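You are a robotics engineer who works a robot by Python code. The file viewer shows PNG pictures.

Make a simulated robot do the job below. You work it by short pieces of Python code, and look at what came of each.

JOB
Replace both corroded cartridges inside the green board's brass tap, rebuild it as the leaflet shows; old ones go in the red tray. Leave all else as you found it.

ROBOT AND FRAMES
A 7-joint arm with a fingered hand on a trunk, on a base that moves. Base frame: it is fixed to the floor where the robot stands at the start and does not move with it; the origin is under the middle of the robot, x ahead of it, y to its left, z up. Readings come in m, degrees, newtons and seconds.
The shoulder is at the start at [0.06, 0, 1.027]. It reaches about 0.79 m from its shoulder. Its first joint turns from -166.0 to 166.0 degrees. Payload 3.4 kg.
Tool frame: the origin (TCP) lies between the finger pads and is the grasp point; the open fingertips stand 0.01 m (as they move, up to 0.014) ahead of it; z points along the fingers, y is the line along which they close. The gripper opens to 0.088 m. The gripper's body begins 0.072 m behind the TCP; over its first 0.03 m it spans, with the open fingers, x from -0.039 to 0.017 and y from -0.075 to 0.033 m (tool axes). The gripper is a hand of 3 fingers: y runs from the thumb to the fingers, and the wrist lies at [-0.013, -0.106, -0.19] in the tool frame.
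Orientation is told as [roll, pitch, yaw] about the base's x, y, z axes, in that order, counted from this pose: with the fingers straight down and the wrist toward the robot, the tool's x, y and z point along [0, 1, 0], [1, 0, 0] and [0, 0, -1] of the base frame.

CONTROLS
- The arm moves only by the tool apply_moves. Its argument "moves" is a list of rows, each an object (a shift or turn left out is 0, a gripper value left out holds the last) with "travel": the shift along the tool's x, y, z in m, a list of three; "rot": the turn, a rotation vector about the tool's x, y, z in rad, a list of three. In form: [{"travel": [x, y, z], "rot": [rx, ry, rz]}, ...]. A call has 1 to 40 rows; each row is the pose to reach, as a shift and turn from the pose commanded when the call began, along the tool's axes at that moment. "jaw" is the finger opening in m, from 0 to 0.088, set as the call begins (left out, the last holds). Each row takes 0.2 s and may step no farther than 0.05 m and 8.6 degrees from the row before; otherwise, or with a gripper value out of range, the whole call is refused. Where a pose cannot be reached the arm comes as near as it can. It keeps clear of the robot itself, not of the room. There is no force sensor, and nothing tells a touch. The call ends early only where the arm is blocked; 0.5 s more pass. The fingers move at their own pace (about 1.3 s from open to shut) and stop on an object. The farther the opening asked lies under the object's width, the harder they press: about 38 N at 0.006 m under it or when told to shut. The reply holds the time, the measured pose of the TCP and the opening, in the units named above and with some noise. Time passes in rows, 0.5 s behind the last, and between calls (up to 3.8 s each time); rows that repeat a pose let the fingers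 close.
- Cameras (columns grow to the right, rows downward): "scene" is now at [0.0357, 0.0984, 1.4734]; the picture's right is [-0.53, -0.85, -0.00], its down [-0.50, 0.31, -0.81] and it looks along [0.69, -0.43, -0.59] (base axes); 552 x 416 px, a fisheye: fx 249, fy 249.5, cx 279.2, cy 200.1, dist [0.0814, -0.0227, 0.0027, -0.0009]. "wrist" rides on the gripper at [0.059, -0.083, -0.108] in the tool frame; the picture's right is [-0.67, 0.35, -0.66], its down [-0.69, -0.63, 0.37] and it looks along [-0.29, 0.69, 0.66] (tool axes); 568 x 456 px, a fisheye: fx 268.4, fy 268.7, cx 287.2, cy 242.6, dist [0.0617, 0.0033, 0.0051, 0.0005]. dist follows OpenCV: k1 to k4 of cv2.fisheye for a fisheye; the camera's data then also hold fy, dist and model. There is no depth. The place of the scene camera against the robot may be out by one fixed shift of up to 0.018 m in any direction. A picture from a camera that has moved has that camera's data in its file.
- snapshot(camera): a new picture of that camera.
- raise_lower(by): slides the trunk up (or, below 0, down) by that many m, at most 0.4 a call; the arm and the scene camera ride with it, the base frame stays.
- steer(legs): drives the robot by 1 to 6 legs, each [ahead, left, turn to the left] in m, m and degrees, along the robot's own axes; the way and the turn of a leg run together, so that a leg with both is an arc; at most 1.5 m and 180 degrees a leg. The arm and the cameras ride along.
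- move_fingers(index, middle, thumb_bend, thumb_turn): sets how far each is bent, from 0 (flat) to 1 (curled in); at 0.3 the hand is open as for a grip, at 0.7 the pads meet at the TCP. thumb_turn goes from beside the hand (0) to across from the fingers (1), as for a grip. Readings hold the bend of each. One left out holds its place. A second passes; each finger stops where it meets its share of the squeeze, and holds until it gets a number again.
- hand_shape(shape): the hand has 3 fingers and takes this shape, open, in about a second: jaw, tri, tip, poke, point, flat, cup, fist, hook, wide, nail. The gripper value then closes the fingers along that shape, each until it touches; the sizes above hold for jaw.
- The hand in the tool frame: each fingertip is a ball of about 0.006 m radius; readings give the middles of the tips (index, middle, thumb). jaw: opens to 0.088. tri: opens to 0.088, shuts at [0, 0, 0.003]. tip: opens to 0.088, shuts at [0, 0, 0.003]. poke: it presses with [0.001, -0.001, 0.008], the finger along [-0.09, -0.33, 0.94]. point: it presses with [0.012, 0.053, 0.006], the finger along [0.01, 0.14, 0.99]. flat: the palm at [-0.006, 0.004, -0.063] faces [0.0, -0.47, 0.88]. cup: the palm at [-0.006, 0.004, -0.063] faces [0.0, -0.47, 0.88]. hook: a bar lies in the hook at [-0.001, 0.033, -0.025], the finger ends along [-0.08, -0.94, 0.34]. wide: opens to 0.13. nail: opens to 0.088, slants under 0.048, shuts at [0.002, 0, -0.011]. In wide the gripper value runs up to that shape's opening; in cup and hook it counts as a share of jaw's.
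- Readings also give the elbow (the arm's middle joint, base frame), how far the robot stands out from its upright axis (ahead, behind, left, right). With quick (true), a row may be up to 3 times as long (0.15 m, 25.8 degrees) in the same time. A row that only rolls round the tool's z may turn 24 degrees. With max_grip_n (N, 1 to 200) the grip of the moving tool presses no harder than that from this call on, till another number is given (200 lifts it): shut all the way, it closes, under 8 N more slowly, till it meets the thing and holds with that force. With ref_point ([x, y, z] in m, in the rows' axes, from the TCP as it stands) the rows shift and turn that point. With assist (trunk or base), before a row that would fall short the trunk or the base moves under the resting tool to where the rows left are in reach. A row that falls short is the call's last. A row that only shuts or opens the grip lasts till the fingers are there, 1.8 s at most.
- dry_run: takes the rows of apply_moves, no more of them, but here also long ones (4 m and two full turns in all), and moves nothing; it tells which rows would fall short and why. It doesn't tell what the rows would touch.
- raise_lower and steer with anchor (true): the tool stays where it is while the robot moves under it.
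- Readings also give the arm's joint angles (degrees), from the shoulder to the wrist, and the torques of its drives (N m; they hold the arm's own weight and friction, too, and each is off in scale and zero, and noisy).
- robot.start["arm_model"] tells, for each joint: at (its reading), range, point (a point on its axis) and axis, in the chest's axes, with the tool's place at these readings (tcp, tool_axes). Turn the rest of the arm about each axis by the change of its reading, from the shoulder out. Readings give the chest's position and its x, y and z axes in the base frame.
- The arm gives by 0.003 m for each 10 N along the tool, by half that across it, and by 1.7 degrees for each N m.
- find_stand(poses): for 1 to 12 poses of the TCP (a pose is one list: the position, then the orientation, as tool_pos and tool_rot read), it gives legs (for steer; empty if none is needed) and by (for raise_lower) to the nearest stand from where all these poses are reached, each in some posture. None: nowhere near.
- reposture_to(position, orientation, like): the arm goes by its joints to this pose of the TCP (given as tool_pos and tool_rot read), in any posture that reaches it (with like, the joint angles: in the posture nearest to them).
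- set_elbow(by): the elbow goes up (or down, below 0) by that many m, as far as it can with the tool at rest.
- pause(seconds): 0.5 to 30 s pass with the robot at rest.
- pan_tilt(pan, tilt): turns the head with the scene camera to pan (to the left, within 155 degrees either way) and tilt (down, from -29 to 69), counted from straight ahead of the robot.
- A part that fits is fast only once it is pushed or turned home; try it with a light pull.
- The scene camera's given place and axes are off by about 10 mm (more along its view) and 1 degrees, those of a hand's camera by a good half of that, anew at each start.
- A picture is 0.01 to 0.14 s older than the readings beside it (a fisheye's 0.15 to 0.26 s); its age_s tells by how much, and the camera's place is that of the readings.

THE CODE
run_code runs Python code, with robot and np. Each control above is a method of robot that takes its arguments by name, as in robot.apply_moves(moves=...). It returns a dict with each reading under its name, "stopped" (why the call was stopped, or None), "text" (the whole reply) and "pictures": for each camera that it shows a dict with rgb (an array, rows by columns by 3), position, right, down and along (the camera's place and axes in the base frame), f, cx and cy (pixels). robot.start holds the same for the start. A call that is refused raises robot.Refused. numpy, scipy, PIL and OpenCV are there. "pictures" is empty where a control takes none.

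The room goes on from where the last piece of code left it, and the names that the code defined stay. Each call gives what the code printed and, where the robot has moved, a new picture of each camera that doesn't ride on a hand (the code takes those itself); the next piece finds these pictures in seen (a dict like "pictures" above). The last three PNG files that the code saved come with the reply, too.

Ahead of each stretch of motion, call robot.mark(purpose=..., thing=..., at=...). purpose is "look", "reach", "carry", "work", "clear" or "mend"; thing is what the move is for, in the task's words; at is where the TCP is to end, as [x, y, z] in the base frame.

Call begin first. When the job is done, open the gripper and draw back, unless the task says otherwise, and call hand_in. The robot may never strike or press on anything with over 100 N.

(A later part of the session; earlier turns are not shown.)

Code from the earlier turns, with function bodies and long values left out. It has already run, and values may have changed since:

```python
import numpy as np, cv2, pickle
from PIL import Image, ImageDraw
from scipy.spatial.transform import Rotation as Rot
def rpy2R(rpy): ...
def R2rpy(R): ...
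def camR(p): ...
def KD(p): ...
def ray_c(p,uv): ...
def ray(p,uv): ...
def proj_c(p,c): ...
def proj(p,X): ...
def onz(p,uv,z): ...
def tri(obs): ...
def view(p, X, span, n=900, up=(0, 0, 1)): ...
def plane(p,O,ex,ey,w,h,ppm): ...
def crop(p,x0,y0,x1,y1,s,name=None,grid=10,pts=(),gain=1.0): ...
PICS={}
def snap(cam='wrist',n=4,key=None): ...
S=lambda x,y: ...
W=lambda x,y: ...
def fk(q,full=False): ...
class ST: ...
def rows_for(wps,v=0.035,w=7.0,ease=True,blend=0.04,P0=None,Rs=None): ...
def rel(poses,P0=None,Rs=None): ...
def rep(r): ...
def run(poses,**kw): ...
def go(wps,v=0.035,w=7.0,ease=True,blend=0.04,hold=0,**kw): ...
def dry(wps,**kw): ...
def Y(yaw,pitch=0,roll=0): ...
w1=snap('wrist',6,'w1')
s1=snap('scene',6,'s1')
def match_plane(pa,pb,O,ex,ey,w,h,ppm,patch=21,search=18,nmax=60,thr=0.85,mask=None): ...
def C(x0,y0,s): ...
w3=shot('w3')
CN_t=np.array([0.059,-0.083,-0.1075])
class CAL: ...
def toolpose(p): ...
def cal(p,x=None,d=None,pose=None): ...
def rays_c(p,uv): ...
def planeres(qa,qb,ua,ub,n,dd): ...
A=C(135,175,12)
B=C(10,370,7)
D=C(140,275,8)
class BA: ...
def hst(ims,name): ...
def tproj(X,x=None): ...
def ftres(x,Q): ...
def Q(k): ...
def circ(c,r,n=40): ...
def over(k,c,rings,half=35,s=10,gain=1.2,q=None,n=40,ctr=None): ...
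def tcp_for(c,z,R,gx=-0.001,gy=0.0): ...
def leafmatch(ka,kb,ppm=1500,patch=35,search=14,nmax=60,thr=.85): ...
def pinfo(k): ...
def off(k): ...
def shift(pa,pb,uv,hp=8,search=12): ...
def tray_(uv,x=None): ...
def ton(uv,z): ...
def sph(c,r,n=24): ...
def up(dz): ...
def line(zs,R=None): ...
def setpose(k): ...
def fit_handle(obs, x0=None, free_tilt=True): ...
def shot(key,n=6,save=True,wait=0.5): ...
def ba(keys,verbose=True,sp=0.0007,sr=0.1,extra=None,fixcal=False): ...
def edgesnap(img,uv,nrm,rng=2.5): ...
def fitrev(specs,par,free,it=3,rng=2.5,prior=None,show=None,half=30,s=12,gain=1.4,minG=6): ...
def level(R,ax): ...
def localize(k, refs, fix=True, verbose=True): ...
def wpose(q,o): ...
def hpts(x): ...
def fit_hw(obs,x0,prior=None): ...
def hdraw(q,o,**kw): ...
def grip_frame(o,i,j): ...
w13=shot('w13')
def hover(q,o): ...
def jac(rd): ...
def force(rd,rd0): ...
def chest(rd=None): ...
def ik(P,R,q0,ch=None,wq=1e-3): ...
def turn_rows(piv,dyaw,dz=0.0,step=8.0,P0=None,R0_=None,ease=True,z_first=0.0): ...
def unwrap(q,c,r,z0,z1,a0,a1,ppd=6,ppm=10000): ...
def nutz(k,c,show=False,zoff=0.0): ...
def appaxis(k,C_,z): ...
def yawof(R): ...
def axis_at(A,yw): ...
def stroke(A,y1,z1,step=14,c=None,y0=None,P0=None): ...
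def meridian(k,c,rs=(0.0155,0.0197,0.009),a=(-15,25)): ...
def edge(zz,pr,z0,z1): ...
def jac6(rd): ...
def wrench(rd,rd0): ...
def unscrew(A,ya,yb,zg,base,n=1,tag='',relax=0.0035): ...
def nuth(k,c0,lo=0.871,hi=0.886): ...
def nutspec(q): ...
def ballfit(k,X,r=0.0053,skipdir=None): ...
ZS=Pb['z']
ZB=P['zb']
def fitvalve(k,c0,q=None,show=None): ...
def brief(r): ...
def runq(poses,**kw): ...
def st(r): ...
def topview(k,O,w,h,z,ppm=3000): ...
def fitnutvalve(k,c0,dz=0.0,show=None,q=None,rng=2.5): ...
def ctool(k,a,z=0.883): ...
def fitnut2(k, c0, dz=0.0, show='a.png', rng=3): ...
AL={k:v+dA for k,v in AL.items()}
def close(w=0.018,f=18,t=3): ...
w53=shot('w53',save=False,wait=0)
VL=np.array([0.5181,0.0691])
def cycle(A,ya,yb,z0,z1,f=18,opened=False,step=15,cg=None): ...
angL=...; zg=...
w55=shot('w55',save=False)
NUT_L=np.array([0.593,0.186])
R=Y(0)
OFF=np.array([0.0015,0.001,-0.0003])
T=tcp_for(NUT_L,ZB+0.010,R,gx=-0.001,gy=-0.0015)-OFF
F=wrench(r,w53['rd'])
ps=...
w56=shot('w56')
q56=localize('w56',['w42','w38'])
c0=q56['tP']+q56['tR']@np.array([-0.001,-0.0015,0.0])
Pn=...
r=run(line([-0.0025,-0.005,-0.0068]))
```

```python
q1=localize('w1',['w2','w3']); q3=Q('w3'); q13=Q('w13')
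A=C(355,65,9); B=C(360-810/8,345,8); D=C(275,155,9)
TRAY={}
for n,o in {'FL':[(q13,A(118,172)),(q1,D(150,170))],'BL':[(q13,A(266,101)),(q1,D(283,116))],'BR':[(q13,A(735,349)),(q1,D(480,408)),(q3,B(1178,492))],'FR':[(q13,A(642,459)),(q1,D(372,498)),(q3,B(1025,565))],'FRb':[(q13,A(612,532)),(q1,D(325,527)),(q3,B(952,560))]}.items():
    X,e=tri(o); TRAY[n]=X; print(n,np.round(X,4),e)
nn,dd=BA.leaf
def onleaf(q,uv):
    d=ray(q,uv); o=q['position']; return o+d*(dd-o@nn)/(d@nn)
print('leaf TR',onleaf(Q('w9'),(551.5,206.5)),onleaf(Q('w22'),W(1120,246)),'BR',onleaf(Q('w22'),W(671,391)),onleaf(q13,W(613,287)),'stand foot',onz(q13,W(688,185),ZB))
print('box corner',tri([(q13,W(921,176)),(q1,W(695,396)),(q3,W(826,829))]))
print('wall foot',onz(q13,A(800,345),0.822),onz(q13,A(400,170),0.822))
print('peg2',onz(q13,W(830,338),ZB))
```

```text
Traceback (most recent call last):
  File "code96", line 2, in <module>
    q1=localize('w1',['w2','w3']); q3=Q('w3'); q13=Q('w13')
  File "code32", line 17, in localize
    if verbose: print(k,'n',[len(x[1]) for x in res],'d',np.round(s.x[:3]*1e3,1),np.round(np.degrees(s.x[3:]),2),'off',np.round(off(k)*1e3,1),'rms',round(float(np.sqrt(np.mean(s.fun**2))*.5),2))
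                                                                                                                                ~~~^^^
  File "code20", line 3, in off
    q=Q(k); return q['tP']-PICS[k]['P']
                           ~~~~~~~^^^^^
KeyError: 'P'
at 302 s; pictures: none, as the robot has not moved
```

```python
q1=Q('w1'); q3=Q('w3'); q13=Q('w13')
A=C(355,65,9); B=C(360-810/8,345,8); D=C(275,155,9)
TRAY={}
for n,o in {'FL':[(q13,A(118,172)),(q1,D(150,170))],'BL':[(q13,A(266,101)),(q1,D(283,116))],'BR':[(q13,A(735,349)),(q1,D(480,408)),(q3,B(1178,492))],'FR':[(q13,A(642,459)),(q1,D(372,498)),(q3,B(1025,565))],'FRb':[(q13,A(612,532)),(q1,D(325,527)),(q3,B(952,560))]}.items():
    X,e=tri(o); TRAY[n]=X; print(n,np.round(X,4),e)
nn,dd=BA.leaf
def onleaf(q,uv):
    d=ray(q,uv); o=q['position']; return o+d*(dd-o@nn)/(d@nn)
print('leaf TR',onleaf(Q('w9'),(551.5,206.5)),onleaf(Q('w22'),W(1120,246)),'BR',onleaf(Q('w22'),W(671,391)),onleaf(q13,W(613,287)),'stand foot',onz(q13,W(688,185),ZB))
print('box corner',tri([(q13,W(921,176)),(q1,W(695,396)),(q3,W(826,829))]))
print('wall foot',onz(q13,A(800,345),0.822),onz(q13,A(400,170),0.822))
print('peg2',onz(q13,W(830,338),ZB))
```

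```text
FL [ 0.9892 -0.2079  0.8398] [array([-0.5,  0.1]), array([0.3, 0.1])]
BL [ 1.0763 -0.2195  0.842 ] [array([ 0.3, -0.1]), array([-0.2, -0.1])]
BR [ 1.062  -0.3435  0.8422] [array([ 0.6, -0.1]), array([-0.1, -0.3]), array([-0.3,  0. ])]
FR [ 0.9665 -0.3337  0.8433] [array([ 1. , -0.3]), array([-0.2, -0.1]), array([-0.6, -0.2])]
FRb [ 0.9641 -0.3332  0.8247] [array([-0.6,  0.4]), array([ 0.1, -0.3]), array([0.2, 0.6])]
leaf TR [ 0.88064077 -0.19279738  1.09320854] [ 0.88100493 -0.19288322  1.09381002] BR [ 0.73286994 -0.21613077  0.83445273] [ 0.73200168 -0.21450755  0.83337665] stand foot [ 0.92882278 -0.18550106  0.82948372]
box corner (array([ 1.04324287, -0.36421551,  0.89211608]), [array([-3.3,  1.7]), array([-5.4,  2.1]), array([10.9,  2.1])])
wall foot [ 1.1553605  -0.36134172  0.822     ] [ 1.13396386 -0.24879676  0.822     ]
peg2 [ 0.80149452 -0.34796949  0.82948372]
at 302 s; pictures: none, as the robot has not moved
```

```python
th8=np.radians(8.3); eu=np.array([np.cos(th8),np.sin(th8),0]); ev=np.array([-eu[1],eu[0],0])
def uv_(X): return np.round([X@eu,X@ev,X[2]],3)
def tabview(q,z,u1=0.50,v1=0.05,w=0.75,h=0.2,ppm=2000):
    im=Image.fromarray(plane(q,u1*eu+v1*ev+[0,0,z],-ev,-eu,w,h,ppm)); d=ImageDraw.Draw(im)
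    for u in np.arange(u1-0.02,u1-h,-0.02): d.text((2,(u1-u)*ppm-5),f'-{u:.2f}',fill=(255,255,0))
    for v in np.arange(v1-0.05,v1-w,-0.05): d.text(((v1-v)*ppm,2),f'|{v:.2f}',fill=(255,255,0))
    return np.array(im)
Image.fromarray(np.vstack([tabview(Q('w1'),0.822),tabview(Q('w9'),0.822),tabview(Q('w13'),0.822)])).save('a.png')
print('box front corners',uv_(tri([(Q('w1'),W(752,877)),(s1,(421,231))])[0]))
def chest_at(x,y,hd,z=1.0265): return np.array([x,y,z]),Rot.from_euler('z',hd,degrees=True).as_matrix()
bt=0.20*eu-0.42*ev; print(bt)
ch=chest_at(bt[0],bt[1],8.3)
for u,v,yw in ((0.954,-0.44,10),(0.968,-0.397,22)):
    for pit in (-10,-15,-20):
        X=u*eu+v*ev+[0,0,0.862]; q,e,pts=ik(X,Y(yw,pit),np.array([0,60,0,40,0,40,0.]),ch); print(u,v,pit,np.round(q),round(e,1),uv_(pts[3]),uv_(pts[5]),uv_(X+Y(yw,pit)@(CN_t+CAL.x[:3])))
```

```text
box front corners [ 0.342 -0.591  1.046]
[ 0.25853476 -0.38672959  0.        ]
0.954 -0.44 -10 [ 6. 67.  5. 42.  1. 24. -8.] 0.0 [ 0.513 -0.443  1.099] [ 0.817 -0.457  1.031] [ 0.848 -0.381  0.959]
0.954 -0.44 -15 [ 8. 63.  8. 52. -1. 14. -9.] 0.0 [ 0.506 -0.449  1.116] [ 0.803 -0.457  1.018] [ 0.84  -0.381  0.95 ]
0.954 -0.44 -20 [10. 61. 11. 59. -4.  4. -8.] 0.0 [ 0.502 -0.456  1.125] [ 0.79  -0.458  1.004] [ 0.833 -0.381  0.94 ]
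0.968 -0.397 -10 [  3.  82.  11.  14.   6.  39. -23.] 1.4 [ 0.523 -0.43   1.028] [ 0.836 -0.442  1.03 ] [ 0.852 -0.361  0.959]
0.968 -0.397 -15 [  9.  72.  19.  37.   3.  23. -27.] 0.0 [ 0.517 -0.45   1.077] [ 0.824 -0.445  1.018] [ 0.844 -0.363  0.95 ]
0.968 -0.397 -20 [ 15.  70.  28.  47.  -3.  13. -28.] 0.0 [ 0.511 -0.469  1.089] [ 0.811 -0.448  1.004] [ 0.837 -0.365  0.94 ]
at 302 s; pictures: a.png
```

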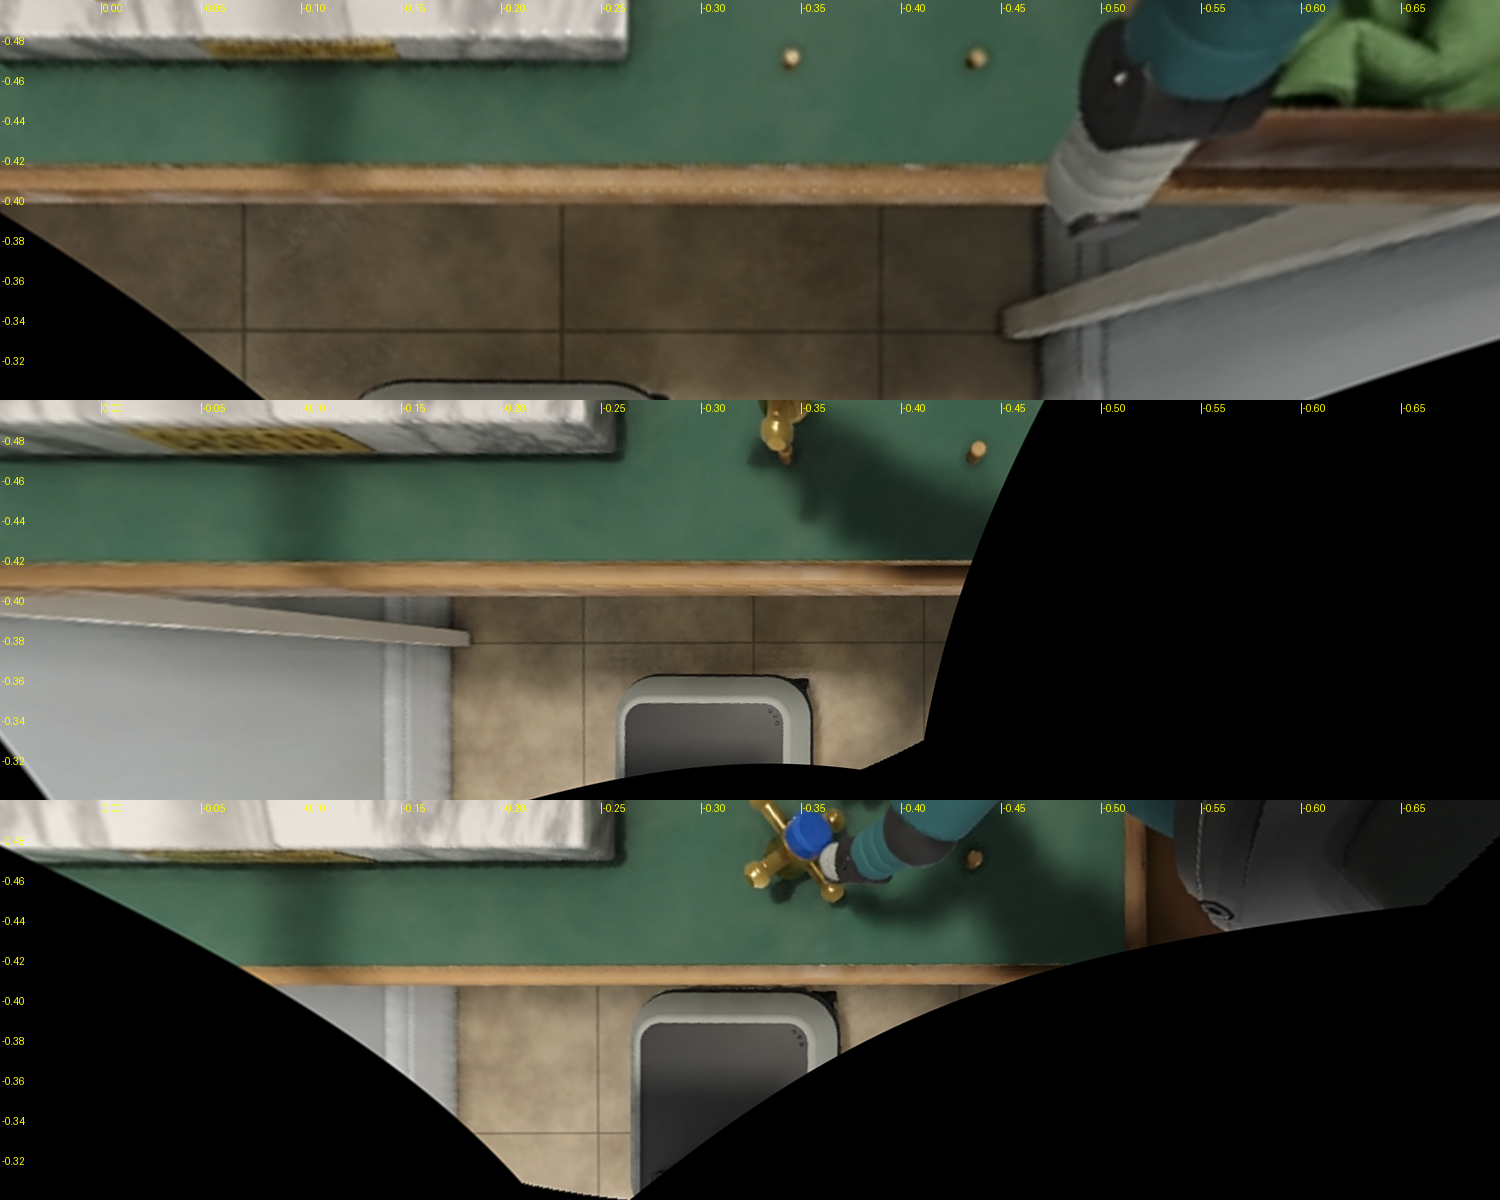

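```python
X,e=tri([(Q('w29'),W(453,238)),(Q('w45'),W(485,262))]); print('platform corner',uv_(X),e,'base u',np.array([0.1296,-0.0995,0])@eu)
robot.mark(purpose='clear',thing='left nut',at=[float(v) for v in ST.P+[0,0,0.05]])
run(line([0.0005,0.001,0.007,0.022,0.045]),jaw=0.052)
R=Y(-15,-12); OFF=np.array([0.0015,0.001,-0.0003])
G=np.array([*VL,0.8965])-R@np.array([-0.0015,-0.001,0.003])-OFF
wp=[([0.575,0.16,0.935],Y(-6,-4)),(G+[0.004,0.01,0.052],R),(G+[0,0,0.042],R)]
dry(wp+[(G,R)])
robot.mark(purpose='reach',thing='old left cartridge',at=[float(v) for v in G])
go(wp,v=0.025,jaw=0.036,max_grip_n=10)
w57=shot('w57'); q57=localize('w57',['w42','w38'])
def cartspec(q,dz='0'): return [(q,0.0089,'zf',(-60,60)),(q,0.0089,'zf+0.0155',(-150,-70)),(q,0.0089,'zf+0.0155',(70,150)),(q,0.0038,'zf+0.0305',(90,270)),(q,0.0152,'zf',(-170,-90))]
a=fitrev([(q57,0.0159,ZS,(-50,50))]+cartspec(q57),dict(x=VL[0],y=VL[1],zf=0.8885),['x','y','zf'],show='a.png',half=50,s=8)
```

```text
platform corner [ 0.274 -0.215  0.79 ] [array([-0.7,  1.4]), array([ 1. , -0.7])] base u 0.11387910026374161
t 304.5 stop None pos [0.5915, 0.1868, 0.885] rot [-0.1, -0.3, -0.1] err mm [-1.5  0.8  0. ] deg [-0.1 -0.3 -0.1] grip 0.0523
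   q [106.2, -34.2, 130.9, 105.5, -0.4, 22.1, 45.2] tq [0.12, 8.71, -2.79, -4.56, -0.18, -0.25, 0.04] trunk 1.0271
every row is in reach
fingertips at the last pose, as now bent (base frame): [[0.549, 0.067, 0.903], [0.547, 0.053, 0.903], [0.489, 0.078, 0.89]]
t 308.0 stop None pos [0.5177, 0.0716, 0.94] rot [-0.1, -12.1, -15.2] err mm [ 0.4  2.1 -1.9] deg [-0.1 -0.1 -0.2] grip 0.0351
   q [47.3, -25.9, 77.6, 137.0, -38.1, 25.3, 90.3] tq [0.44, 1.96, -1.95, -4.5, -0.22, 0.06, 0.04] trunk 1.0272
w57 read-cmd [ 0.   2.1 -1.4] [-0.16 -0.1  -0.22] tips [[0.0039, 0.0244, 0.0024], [-0.0092, 0.0223, 0.0025], [0.0, -0.0249, 0.0033]] grip 0.0351
w57 n [60, 60] d [ 0.5 -0.2  0.5] [-0.02 -0.05 -0.06] off [ 0.5  1.9 -1. ] rms 0.07
{'x': '0.5176+-0.09', 'y': '0.0687+-0.09', 'zf': '0.8881+-0.13'} rms 0.54
at 308 s; pictures: scene, w.png, a.png
```

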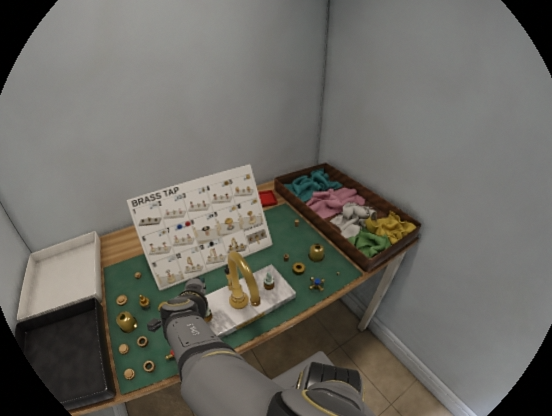

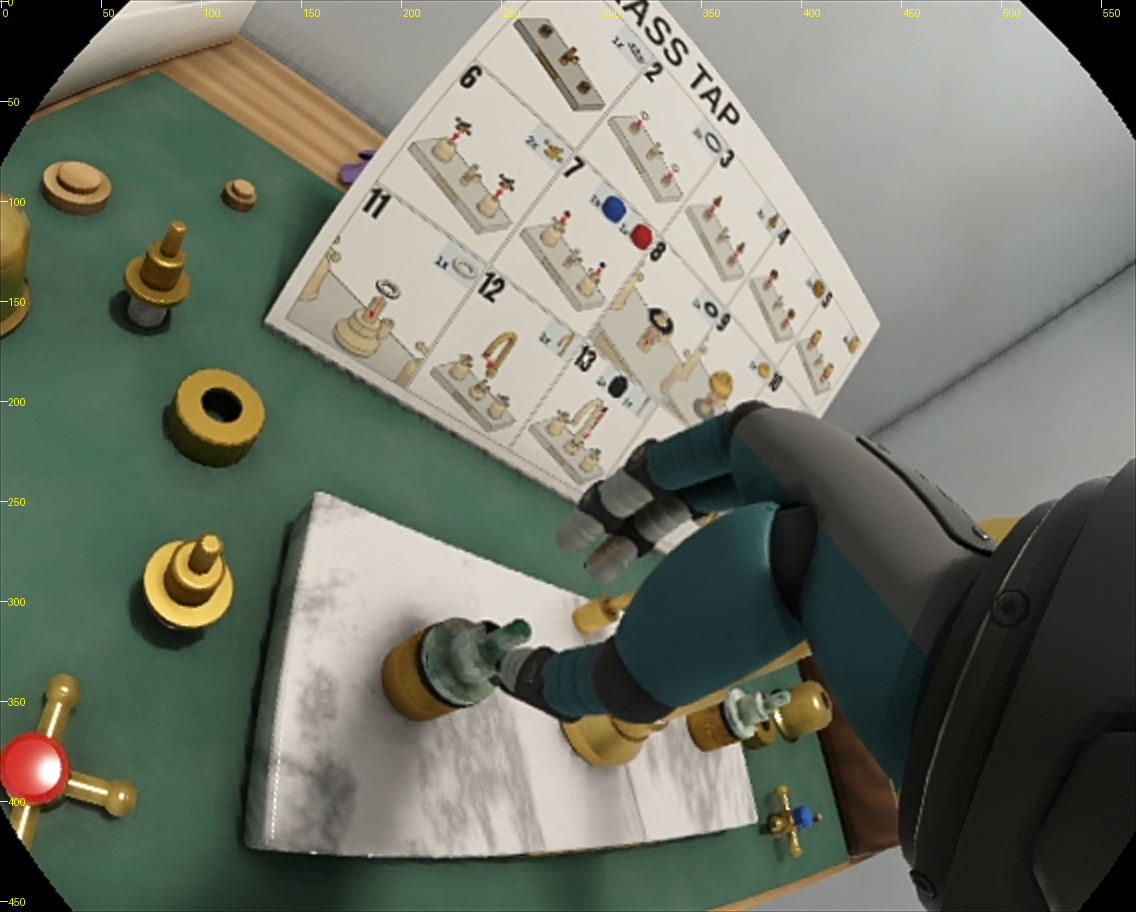

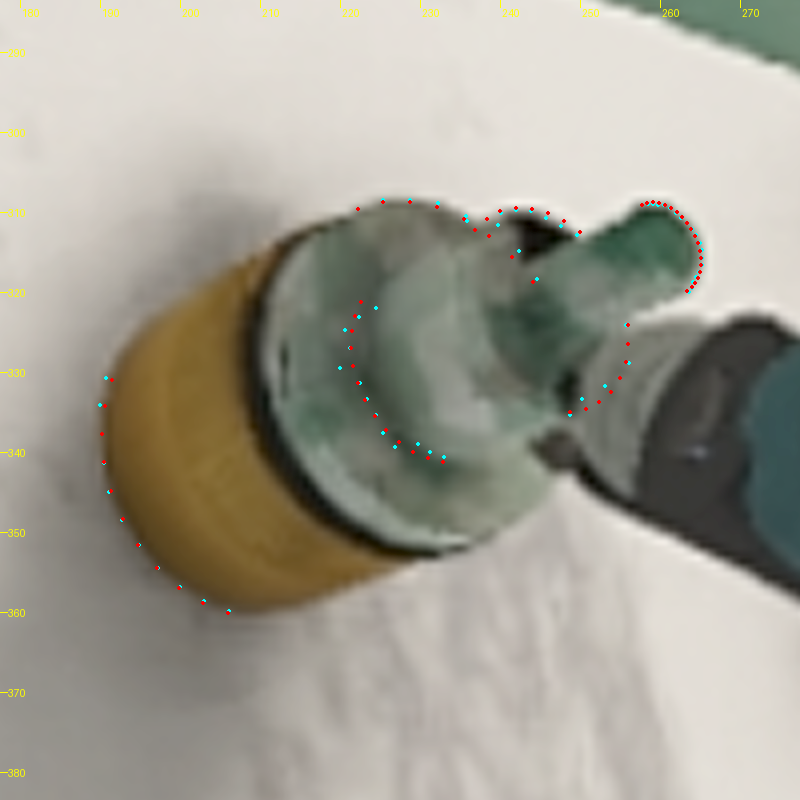

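```python
import inspect
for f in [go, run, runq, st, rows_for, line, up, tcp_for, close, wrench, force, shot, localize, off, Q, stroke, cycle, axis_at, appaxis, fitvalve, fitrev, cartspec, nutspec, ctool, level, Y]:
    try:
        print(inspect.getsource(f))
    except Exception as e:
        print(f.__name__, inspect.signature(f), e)
print(ST.P, R2rpy(ST.R), G)
print(ST.r.keys())
```

```text
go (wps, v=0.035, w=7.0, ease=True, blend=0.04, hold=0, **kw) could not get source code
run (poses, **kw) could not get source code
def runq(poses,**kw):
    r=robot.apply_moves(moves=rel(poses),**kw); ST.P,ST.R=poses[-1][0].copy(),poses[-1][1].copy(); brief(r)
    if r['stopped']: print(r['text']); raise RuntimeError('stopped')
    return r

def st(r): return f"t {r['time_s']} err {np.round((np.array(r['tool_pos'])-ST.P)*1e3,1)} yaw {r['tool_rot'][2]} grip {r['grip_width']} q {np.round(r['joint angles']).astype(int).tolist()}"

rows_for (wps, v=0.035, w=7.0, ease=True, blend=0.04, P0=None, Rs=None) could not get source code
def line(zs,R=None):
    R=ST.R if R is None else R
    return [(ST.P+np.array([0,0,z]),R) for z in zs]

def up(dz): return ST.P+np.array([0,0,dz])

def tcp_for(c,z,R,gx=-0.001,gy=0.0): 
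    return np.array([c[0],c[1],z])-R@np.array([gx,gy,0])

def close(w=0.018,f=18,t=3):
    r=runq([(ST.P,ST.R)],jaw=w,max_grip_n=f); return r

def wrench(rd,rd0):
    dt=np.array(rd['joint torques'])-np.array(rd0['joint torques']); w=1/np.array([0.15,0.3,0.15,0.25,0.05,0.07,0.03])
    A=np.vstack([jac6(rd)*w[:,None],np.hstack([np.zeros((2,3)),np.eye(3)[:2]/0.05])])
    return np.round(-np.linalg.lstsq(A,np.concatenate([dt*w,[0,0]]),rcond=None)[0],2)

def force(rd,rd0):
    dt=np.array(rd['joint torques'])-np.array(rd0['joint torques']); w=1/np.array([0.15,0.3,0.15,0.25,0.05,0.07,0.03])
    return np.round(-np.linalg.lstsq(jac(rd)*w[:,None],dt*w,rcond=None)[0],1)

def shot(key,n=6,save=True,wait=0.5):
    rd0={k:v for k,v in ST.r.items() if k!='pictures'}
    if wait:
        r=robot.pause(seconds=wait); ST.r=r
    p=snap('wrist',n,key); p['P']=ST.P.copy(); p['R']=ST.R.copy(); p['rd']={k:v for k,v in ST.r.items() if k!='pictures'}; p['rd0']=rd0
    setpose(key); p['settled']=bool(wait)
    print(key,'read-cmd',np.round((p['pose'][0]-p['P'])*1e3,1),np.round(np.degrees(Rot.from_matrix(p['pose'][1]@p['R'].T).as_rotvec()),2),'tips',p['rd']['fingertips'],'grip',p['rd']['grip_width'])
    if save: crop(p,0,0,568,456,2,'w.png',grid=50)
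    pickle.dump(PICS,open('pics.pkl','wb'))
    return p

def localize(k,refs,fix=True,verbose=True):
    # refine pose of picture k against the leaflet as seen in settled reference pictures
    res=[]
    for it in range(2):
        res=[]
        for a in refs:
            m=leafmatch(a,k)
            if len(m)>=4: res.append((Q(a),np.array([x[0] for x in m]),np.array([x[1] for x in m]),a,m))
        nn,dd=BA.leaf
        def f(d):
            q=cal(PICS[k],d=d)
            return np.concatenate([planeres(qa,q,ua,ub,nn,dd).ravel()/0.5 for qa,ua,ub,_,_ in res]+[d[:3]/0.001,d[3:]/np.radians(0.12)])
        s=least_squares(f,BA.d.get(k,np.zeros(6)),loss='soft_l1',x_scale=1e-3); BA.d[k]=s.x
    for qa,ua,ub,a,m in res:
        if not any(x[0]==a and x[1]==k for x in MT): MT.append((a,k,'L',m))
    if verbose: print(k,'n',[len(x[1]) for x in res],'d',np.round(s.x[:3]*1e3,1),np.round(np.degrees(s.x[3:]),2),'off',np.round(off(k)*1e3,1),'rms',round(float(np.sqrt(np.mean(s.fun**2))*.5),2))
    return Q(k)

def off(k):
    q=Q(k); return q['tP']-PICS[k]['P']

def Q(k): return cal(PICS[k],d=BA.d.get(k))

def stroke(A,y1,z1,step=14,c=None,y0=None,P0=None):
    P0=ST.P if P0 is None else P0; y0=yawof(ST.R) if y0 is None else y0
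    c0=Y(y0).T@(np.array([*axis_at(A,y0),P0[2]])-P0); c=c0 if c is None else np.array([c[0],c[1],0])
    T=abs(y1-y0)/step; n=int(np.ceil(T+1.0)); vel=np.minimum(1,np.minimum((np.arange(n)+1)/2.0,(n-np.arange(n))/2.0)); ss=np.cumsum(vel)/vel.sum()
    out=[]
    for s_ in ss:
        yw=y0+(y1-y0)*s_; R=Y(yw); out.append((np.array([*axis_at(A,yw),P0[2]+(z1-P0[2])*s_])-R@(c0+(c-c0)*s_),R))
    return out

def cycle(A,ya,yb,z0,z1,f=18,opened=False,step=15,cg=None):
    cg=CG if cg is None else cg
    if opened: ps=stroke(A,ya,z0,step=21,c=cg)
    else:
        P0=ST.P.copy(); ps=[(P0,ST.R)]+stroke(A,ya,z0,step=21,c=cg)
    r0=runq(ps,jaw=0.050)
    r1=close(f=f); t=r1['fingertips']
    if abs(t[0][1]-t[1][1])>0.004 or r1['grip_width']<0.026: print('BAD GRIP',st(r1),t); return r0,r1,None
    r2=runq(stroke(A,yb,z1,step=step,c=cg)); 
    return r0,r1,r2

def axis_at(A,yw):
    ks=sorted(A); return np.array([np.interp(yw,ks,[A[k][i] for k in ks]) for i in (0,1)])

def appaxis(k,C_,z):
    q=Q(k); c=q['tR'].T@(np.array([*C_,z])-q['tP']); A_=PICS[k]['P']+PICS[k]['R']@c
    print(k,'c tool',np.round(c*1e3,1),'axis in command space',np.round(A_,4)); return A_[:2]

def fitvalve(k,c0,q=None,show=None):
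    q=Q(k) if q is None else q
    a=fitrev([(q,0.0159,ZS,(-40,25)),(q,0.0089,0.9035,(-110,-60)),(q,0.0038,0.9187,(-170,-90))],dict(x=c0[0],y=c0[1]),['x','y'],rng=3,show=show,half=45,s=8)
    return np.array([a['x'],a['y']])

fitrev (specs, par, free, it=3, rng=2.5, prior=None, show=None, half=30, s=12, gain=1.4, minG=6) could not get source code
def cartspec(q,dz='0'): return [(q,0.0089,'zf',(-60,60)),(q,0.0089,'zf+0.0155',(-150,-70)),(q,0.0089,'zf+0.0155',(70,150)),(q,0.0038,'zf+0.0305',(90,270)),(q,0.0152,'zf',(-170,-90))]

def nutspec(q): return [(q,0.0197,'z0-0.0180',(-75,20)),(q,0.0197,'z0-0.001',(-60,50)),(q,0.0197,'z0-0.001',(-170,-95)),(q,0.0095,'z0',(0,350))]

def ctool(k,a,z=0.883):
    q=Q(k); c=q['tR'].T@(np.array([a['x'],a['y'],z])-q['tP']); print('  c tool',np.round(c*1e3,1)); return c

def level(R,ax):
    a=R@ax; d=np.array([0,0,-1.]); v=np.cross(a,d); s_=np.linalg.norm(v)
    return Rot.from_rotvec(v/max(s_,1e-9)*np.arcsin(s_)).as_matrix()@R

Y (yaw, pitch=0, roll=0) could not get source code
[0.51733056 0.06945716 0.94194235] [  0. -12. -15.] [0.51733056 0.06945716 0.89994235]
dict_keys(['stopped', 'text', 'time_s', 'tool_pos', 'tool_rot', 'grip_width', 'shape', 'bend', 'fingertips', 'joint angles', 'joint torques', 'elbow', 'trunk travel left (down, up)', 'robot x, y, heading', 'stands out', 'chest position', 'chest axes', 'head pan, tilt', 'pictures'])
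at 308 s; pictures: none, as the robot has not moved
```

View /tmp/w.png

```text
The path /tmp/w.png does not exist. Please provide a valid path.
```

```python
import os; print(os.getcwd())
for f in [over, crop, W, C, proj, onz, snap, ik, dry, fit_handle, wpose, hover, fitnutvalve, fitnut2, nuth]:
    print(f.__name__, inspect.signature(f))
print(ST.r['text'])
print(np.round(off('w57')*1e3,1), VL, OFF)
crop(PICS['w57'],0,0,568,456,2,'w.png',grid=50)
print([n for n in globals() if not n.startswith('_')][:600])
```

```text
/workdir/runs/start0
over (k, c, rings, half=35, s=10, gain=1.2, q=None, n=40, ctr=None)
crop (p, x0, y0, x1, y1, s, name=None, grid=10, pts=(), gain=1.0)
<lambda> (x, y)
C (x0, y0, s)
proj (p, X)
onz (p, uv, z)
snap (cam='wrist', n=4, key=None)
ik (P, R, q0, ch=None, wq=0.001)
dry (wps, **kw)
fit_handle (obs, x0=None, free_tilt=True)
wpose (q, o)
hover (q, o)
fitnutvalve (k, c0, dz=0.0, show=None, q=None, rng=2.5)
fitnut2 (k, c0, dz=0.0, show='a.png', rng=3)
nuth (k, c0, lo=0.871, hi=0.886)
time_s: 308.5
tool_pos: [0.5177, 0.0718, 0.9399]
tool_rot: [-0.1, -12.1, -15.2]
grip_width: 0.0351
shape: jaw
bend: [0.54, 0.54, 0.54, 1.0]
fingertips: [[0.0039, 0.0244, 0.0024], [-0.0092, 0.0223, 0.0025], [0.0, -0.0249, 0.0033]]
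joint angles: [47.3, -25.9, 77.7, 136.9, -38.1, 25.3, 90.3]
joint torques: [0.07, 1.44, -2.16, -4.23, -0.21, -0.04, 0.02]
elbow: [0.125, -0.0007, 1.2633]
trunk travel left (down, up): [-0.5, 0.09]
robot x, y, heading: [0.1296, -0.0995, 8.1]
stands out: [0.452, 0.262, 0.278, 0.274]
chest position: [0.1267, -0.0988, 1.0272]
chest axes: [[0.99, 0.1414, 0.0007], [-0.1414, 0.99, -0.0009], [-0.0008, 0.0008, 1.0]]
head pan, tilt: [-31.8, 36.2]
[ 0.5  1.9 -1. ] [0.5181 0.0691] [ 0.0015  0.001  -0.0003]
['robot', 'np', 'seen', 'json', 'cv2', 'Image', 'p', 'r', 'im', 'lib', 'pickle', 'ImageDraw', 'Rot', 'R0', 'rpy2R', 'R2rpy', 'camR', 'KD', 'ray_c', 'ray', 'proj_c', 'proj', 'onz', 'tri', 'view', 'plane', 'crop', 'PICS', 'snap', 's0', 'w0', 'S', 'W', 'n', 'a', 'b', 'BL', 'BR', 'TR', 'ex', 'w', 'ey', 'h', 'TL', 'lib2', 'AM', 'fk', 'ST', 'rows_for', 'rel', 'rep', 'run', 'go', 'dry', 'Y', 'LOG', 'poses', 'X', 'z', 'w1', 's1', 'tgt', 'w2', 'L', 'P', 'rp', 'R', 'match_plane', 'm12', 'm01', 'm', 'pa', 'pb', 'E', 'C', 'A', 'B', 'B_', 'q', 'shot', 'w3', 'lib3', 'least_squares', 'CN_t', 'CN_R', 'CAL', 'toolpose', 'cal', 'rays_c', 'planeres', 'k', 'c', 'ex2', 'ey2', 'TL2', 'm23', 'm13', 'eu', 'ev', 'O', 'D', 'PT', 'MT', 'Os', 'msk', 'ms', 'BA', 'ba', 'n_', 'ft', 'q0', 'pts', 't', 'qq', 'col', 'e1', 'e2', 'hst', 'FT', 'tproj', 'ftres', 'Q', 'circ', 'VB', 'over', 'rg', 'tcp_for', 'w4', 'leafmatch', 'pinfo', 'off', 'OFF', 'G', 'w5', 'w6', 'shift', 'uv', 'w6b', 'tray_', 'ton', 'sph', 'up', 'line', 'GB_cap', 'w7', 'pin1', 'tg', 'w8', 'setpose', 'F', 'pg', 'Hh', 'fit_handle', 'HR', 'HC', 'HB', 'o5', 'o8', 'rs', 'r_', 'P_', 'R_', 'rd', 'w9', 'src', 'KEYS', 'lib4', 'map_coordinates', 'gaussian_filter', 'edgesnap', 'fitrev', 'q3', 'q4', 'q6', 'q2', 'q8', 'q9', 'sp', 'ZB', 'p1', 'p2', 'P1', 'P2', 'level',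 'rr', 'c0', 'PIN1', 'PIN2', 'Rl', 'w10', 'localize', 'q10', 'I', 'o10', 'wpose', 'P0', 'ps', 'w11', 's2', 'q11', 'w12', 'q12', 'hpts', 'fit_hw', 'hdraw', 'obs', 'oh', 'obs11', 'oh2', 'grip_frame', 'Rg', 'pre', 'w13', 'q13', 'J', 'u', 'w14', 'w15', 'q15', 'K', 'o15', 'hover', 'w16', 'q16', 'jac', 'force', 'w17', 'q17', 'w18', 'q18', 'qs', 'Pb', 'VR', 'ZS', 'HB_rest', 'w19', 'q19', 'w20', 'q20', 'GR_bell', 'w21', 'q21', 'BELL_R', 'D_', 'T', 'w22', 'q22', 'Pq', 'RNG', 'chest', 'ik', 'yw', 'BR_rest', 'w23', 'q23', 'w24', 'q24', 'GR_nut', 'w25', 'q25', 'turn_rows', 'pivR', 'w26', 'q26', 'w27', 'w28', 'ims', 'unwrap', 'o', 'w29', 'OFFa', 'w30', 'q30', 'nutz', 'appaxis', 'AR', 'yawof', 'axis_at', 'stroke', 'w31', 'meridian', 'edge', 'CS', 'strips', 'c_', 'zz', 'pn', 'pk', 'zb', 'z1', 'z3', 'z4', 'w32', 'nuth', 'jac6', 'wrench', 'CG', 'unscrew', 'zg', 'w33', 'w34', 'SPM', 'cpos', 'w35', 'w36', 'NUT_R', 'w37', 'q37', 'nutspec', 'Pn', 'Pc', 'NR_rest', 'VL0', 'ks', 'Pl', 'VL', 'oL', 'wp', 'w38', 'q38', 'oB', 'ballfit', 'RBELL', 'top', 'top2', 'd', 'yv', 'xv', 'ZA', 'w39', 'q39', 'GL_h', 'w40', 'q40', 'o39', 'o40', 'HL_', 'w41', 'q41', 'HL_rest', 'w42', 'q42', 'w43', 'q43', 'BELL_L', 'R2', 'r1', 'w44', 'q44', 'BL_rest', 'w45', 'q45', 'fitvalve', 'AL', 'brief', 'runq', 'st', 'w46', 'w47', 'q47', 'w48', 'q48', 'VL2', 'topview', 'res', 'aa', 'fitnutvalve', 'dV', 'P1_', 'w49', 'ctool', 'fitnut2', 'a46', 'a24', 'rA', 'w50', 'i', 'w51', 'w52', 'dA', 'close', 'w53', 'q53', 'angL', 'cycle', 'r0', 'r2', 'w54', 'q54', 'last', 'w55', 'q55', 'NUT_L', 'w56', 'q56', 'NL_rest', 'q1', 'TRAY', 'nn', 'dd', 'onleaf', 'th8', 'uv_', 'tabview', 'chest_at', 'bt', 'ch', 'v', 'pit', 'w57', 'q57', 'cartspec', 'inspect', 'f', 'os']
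at 308 s; pictures: w.png
```

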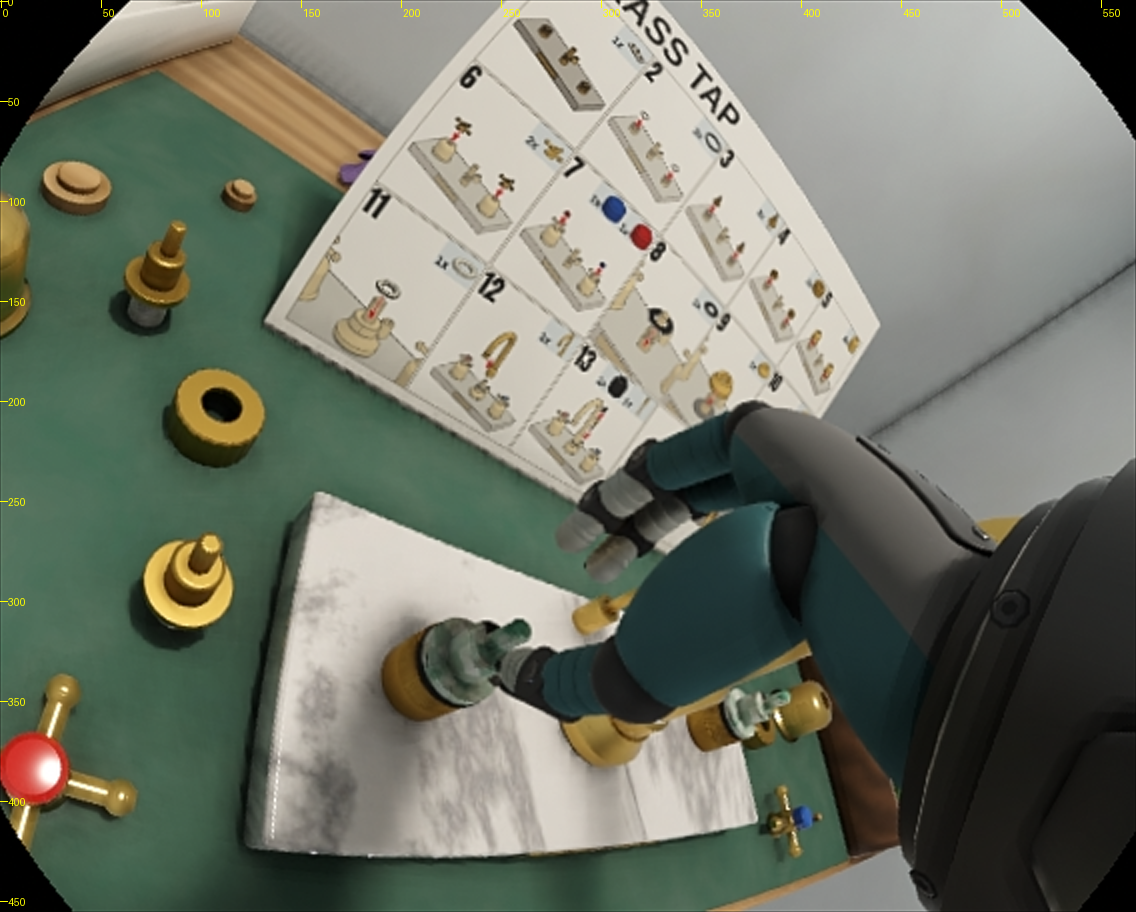

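```python
VL=np.array([0.5177,0.0688]); OFF=np.array([0.001,0.0012,-0.0007]); R=ST.R.copy()
G=np.array([*VL,0.8965])-R@np.array([-0.0015,-0.001,0.003])-OFF
print(G, ST.P)
robot.mark(purpose='reach',thing='old left cartridge',at=G.tolist())
r=go([(G,R)],v=0.02)
w58=shot('w58'); q58=localize('w58',['w42','w38'])
print(ctool('w58',dict(x=VL[0],y=VL[1]),z=0.8965))
```

```text
[0.51743056 0.06895716 0.90034235] [0.51733056 0.06945716 0.94194235]
t 309.7 stop None pos [0.5175, 0.0687, 0.898] rot [-0.2, -12.1, -15.2] err mm [ 0.1 -0.3 -2.3] deg [-0.2 -0.  -0.2] grip 0.0351
   q [61.2, -29.0, 92.8, 139.2, -45.9, 18.6, 103.6] tq [-0.28, 3.37, -2.77, -3.65, -0.09, 0.19, -0.02] trunk 1.0256
w58 read-cmd [ 0.6  0.1 -1.9] [-0.1  -0.12 -0.22] tips [[0.0039, 0.0244, 0.0024], [-0.0092, 0.0223, 0.0025], [0.0, -0.0249, 0.0033]] grip 0.0351
w58 n [60, 60] d [ 0.6 -0.2  0.8] [-0.09 -0.02 -0.07] off [ 1.2 -0.1 -1.1] rms 0.08
  c tool [-0.3 -1.4  2.5]
[-0.0002712  -0.00142546  0.00250542]
at 310 s; pictures: scene, w.png
```

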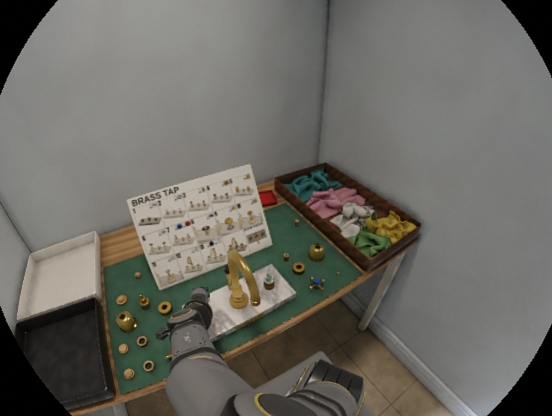

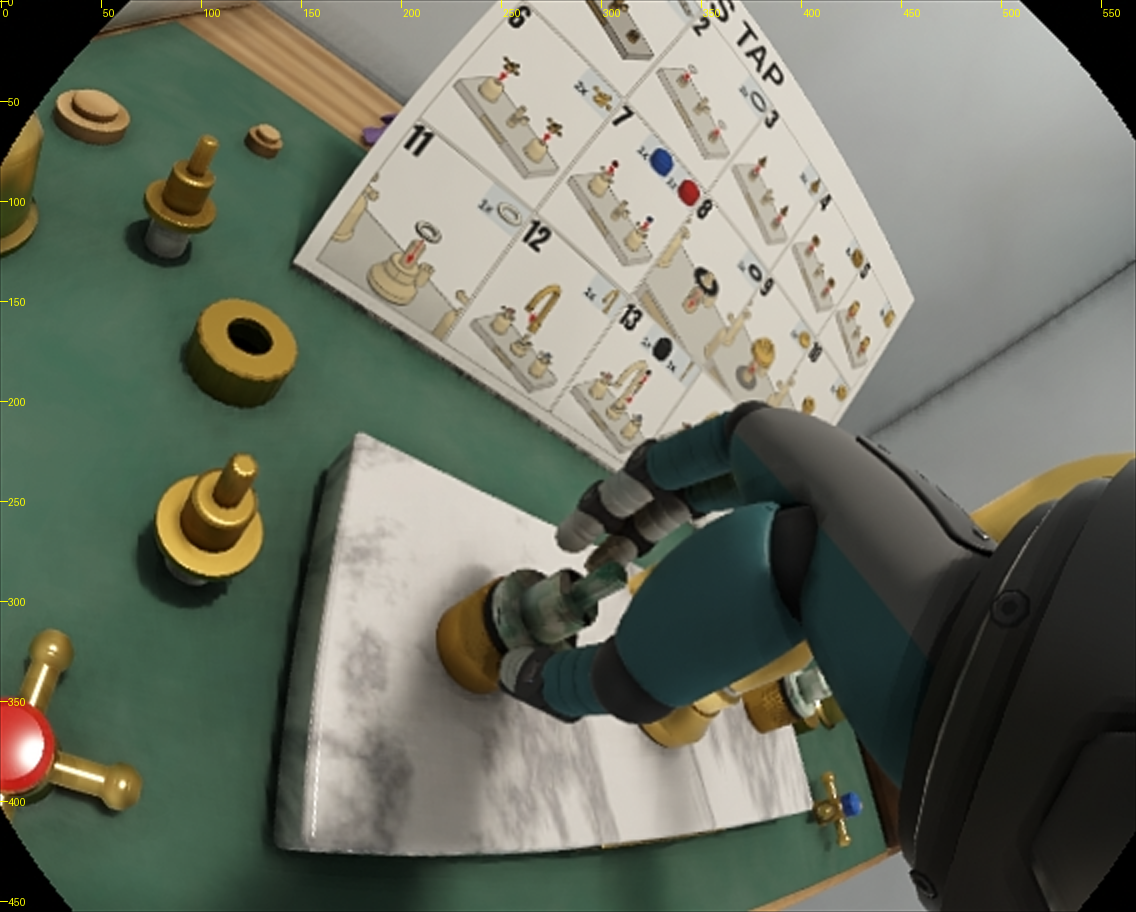

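```python
r1=close(w=0.0,f=12); print(st(r1),r1['fingertips']); rA=dict(r1)
robot.mark(purpose='work',thing='old left cartridge',at=up(0.04).tolist())
r2=runq(line([0.002,0.004,0.006])); print(st(r2),r2['fingertips'],force(r2,rA))
w59=shot('w59')
```

```text
t 311.9 err [ 1.6  0.7 -1.3] yaw -15.2 grip 0.0137 q [61, -29, 92, 139, -46, 19, 103] [[0.0048, 0.0083, 0.0042], [-0.0085, 0.0067, 0.0027], [0.0, -0.021, 0.0017]]
t 313.1 err [ 0.1  0.  -1. ] yaw -15.2 grip 0.0097 q [59, -28, 91, 139, -46, 20, 102] [[0.0064, 0.0076, 0.0039], [-0.009, 0.0058, 0.0034], [-0.0007, -0.0185, 0.0019]] [-0.3 -0.2 -5.3]
w59 read-cmd [ 1.1  0.5 -0.8] [-0.15 -0.08 -0.18] tips [[0.0048, 0.0068, 0.0027], [-0.009, 0.0058, 0.0034], [-0.0007, -0.0185, 0.0019]] grip 0.0098
at 314 s; pictures: scene, w.png
```

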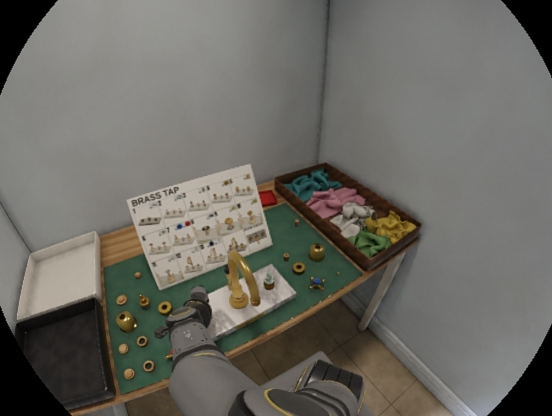

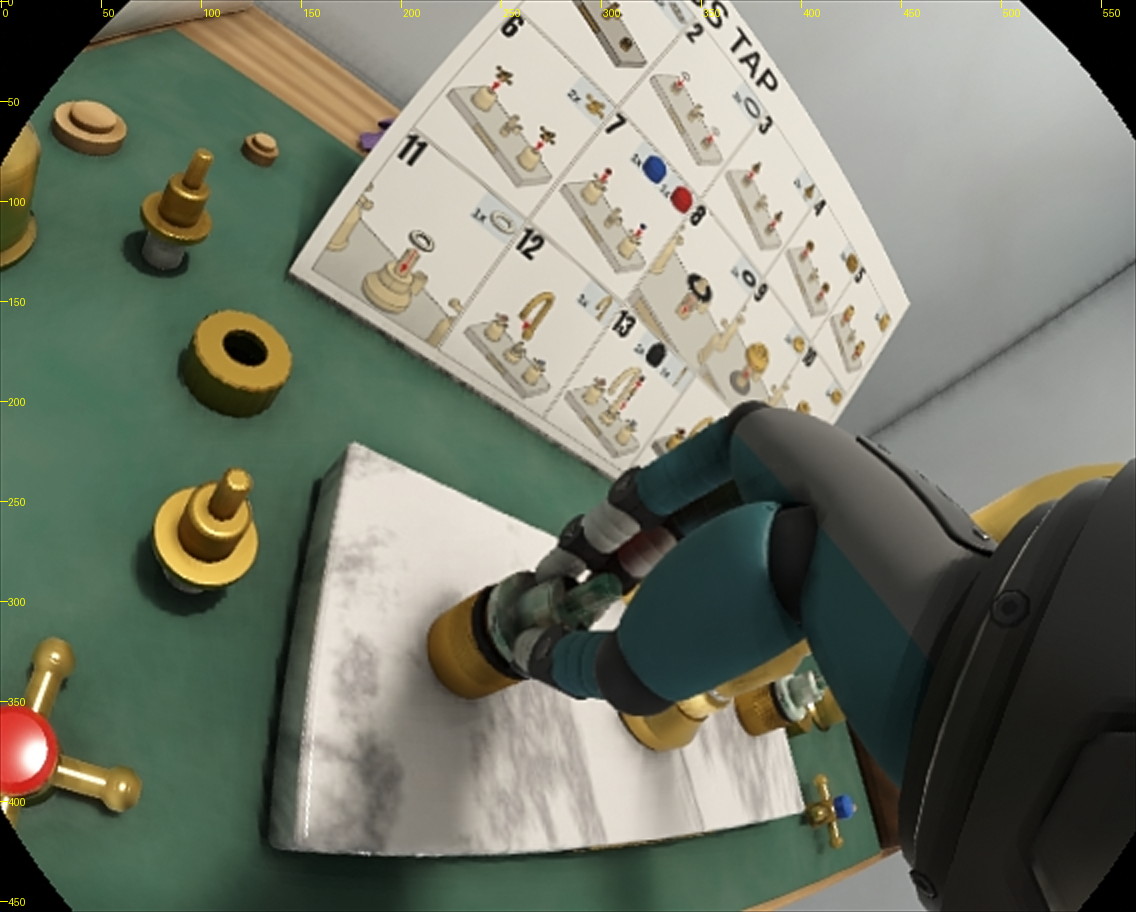

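```python
q59=localize('w59',['w42','w38'])
ims=[crop(PICS[k],205,260,335,365,6,None,grid=20,gain=1.6) for k in ('w58','w59')]
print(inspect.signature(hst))
hst(ims,'a.png')
for k in ('w58','w59'):
    q=Q(k)
    a=fitrev([(q,0.0159,ZS,(-40,25))],dict(x=VL[0],y=VL[1]),['x','y'],rng=3); print(k,a)
```

```text
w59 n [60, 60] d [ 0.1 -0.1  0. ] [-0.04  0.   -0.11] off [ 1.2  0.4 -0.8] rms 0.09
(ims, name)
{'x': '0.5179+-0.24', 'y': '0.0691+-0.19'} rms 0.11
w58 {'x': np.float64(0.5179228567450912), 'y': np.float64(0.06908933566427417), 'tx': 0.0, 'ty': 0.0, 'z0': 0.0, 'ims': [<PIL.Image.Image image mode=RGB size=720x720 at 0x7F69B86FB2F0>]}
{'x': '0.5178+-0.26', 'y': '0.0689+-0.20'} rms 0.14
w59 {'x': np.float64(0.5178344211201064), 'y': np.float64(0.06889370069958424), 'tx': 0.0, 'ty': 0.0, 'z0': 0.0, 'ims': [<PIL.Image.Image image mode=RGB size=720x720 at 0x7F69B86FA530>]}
at 314 s; pictures: a.png
```

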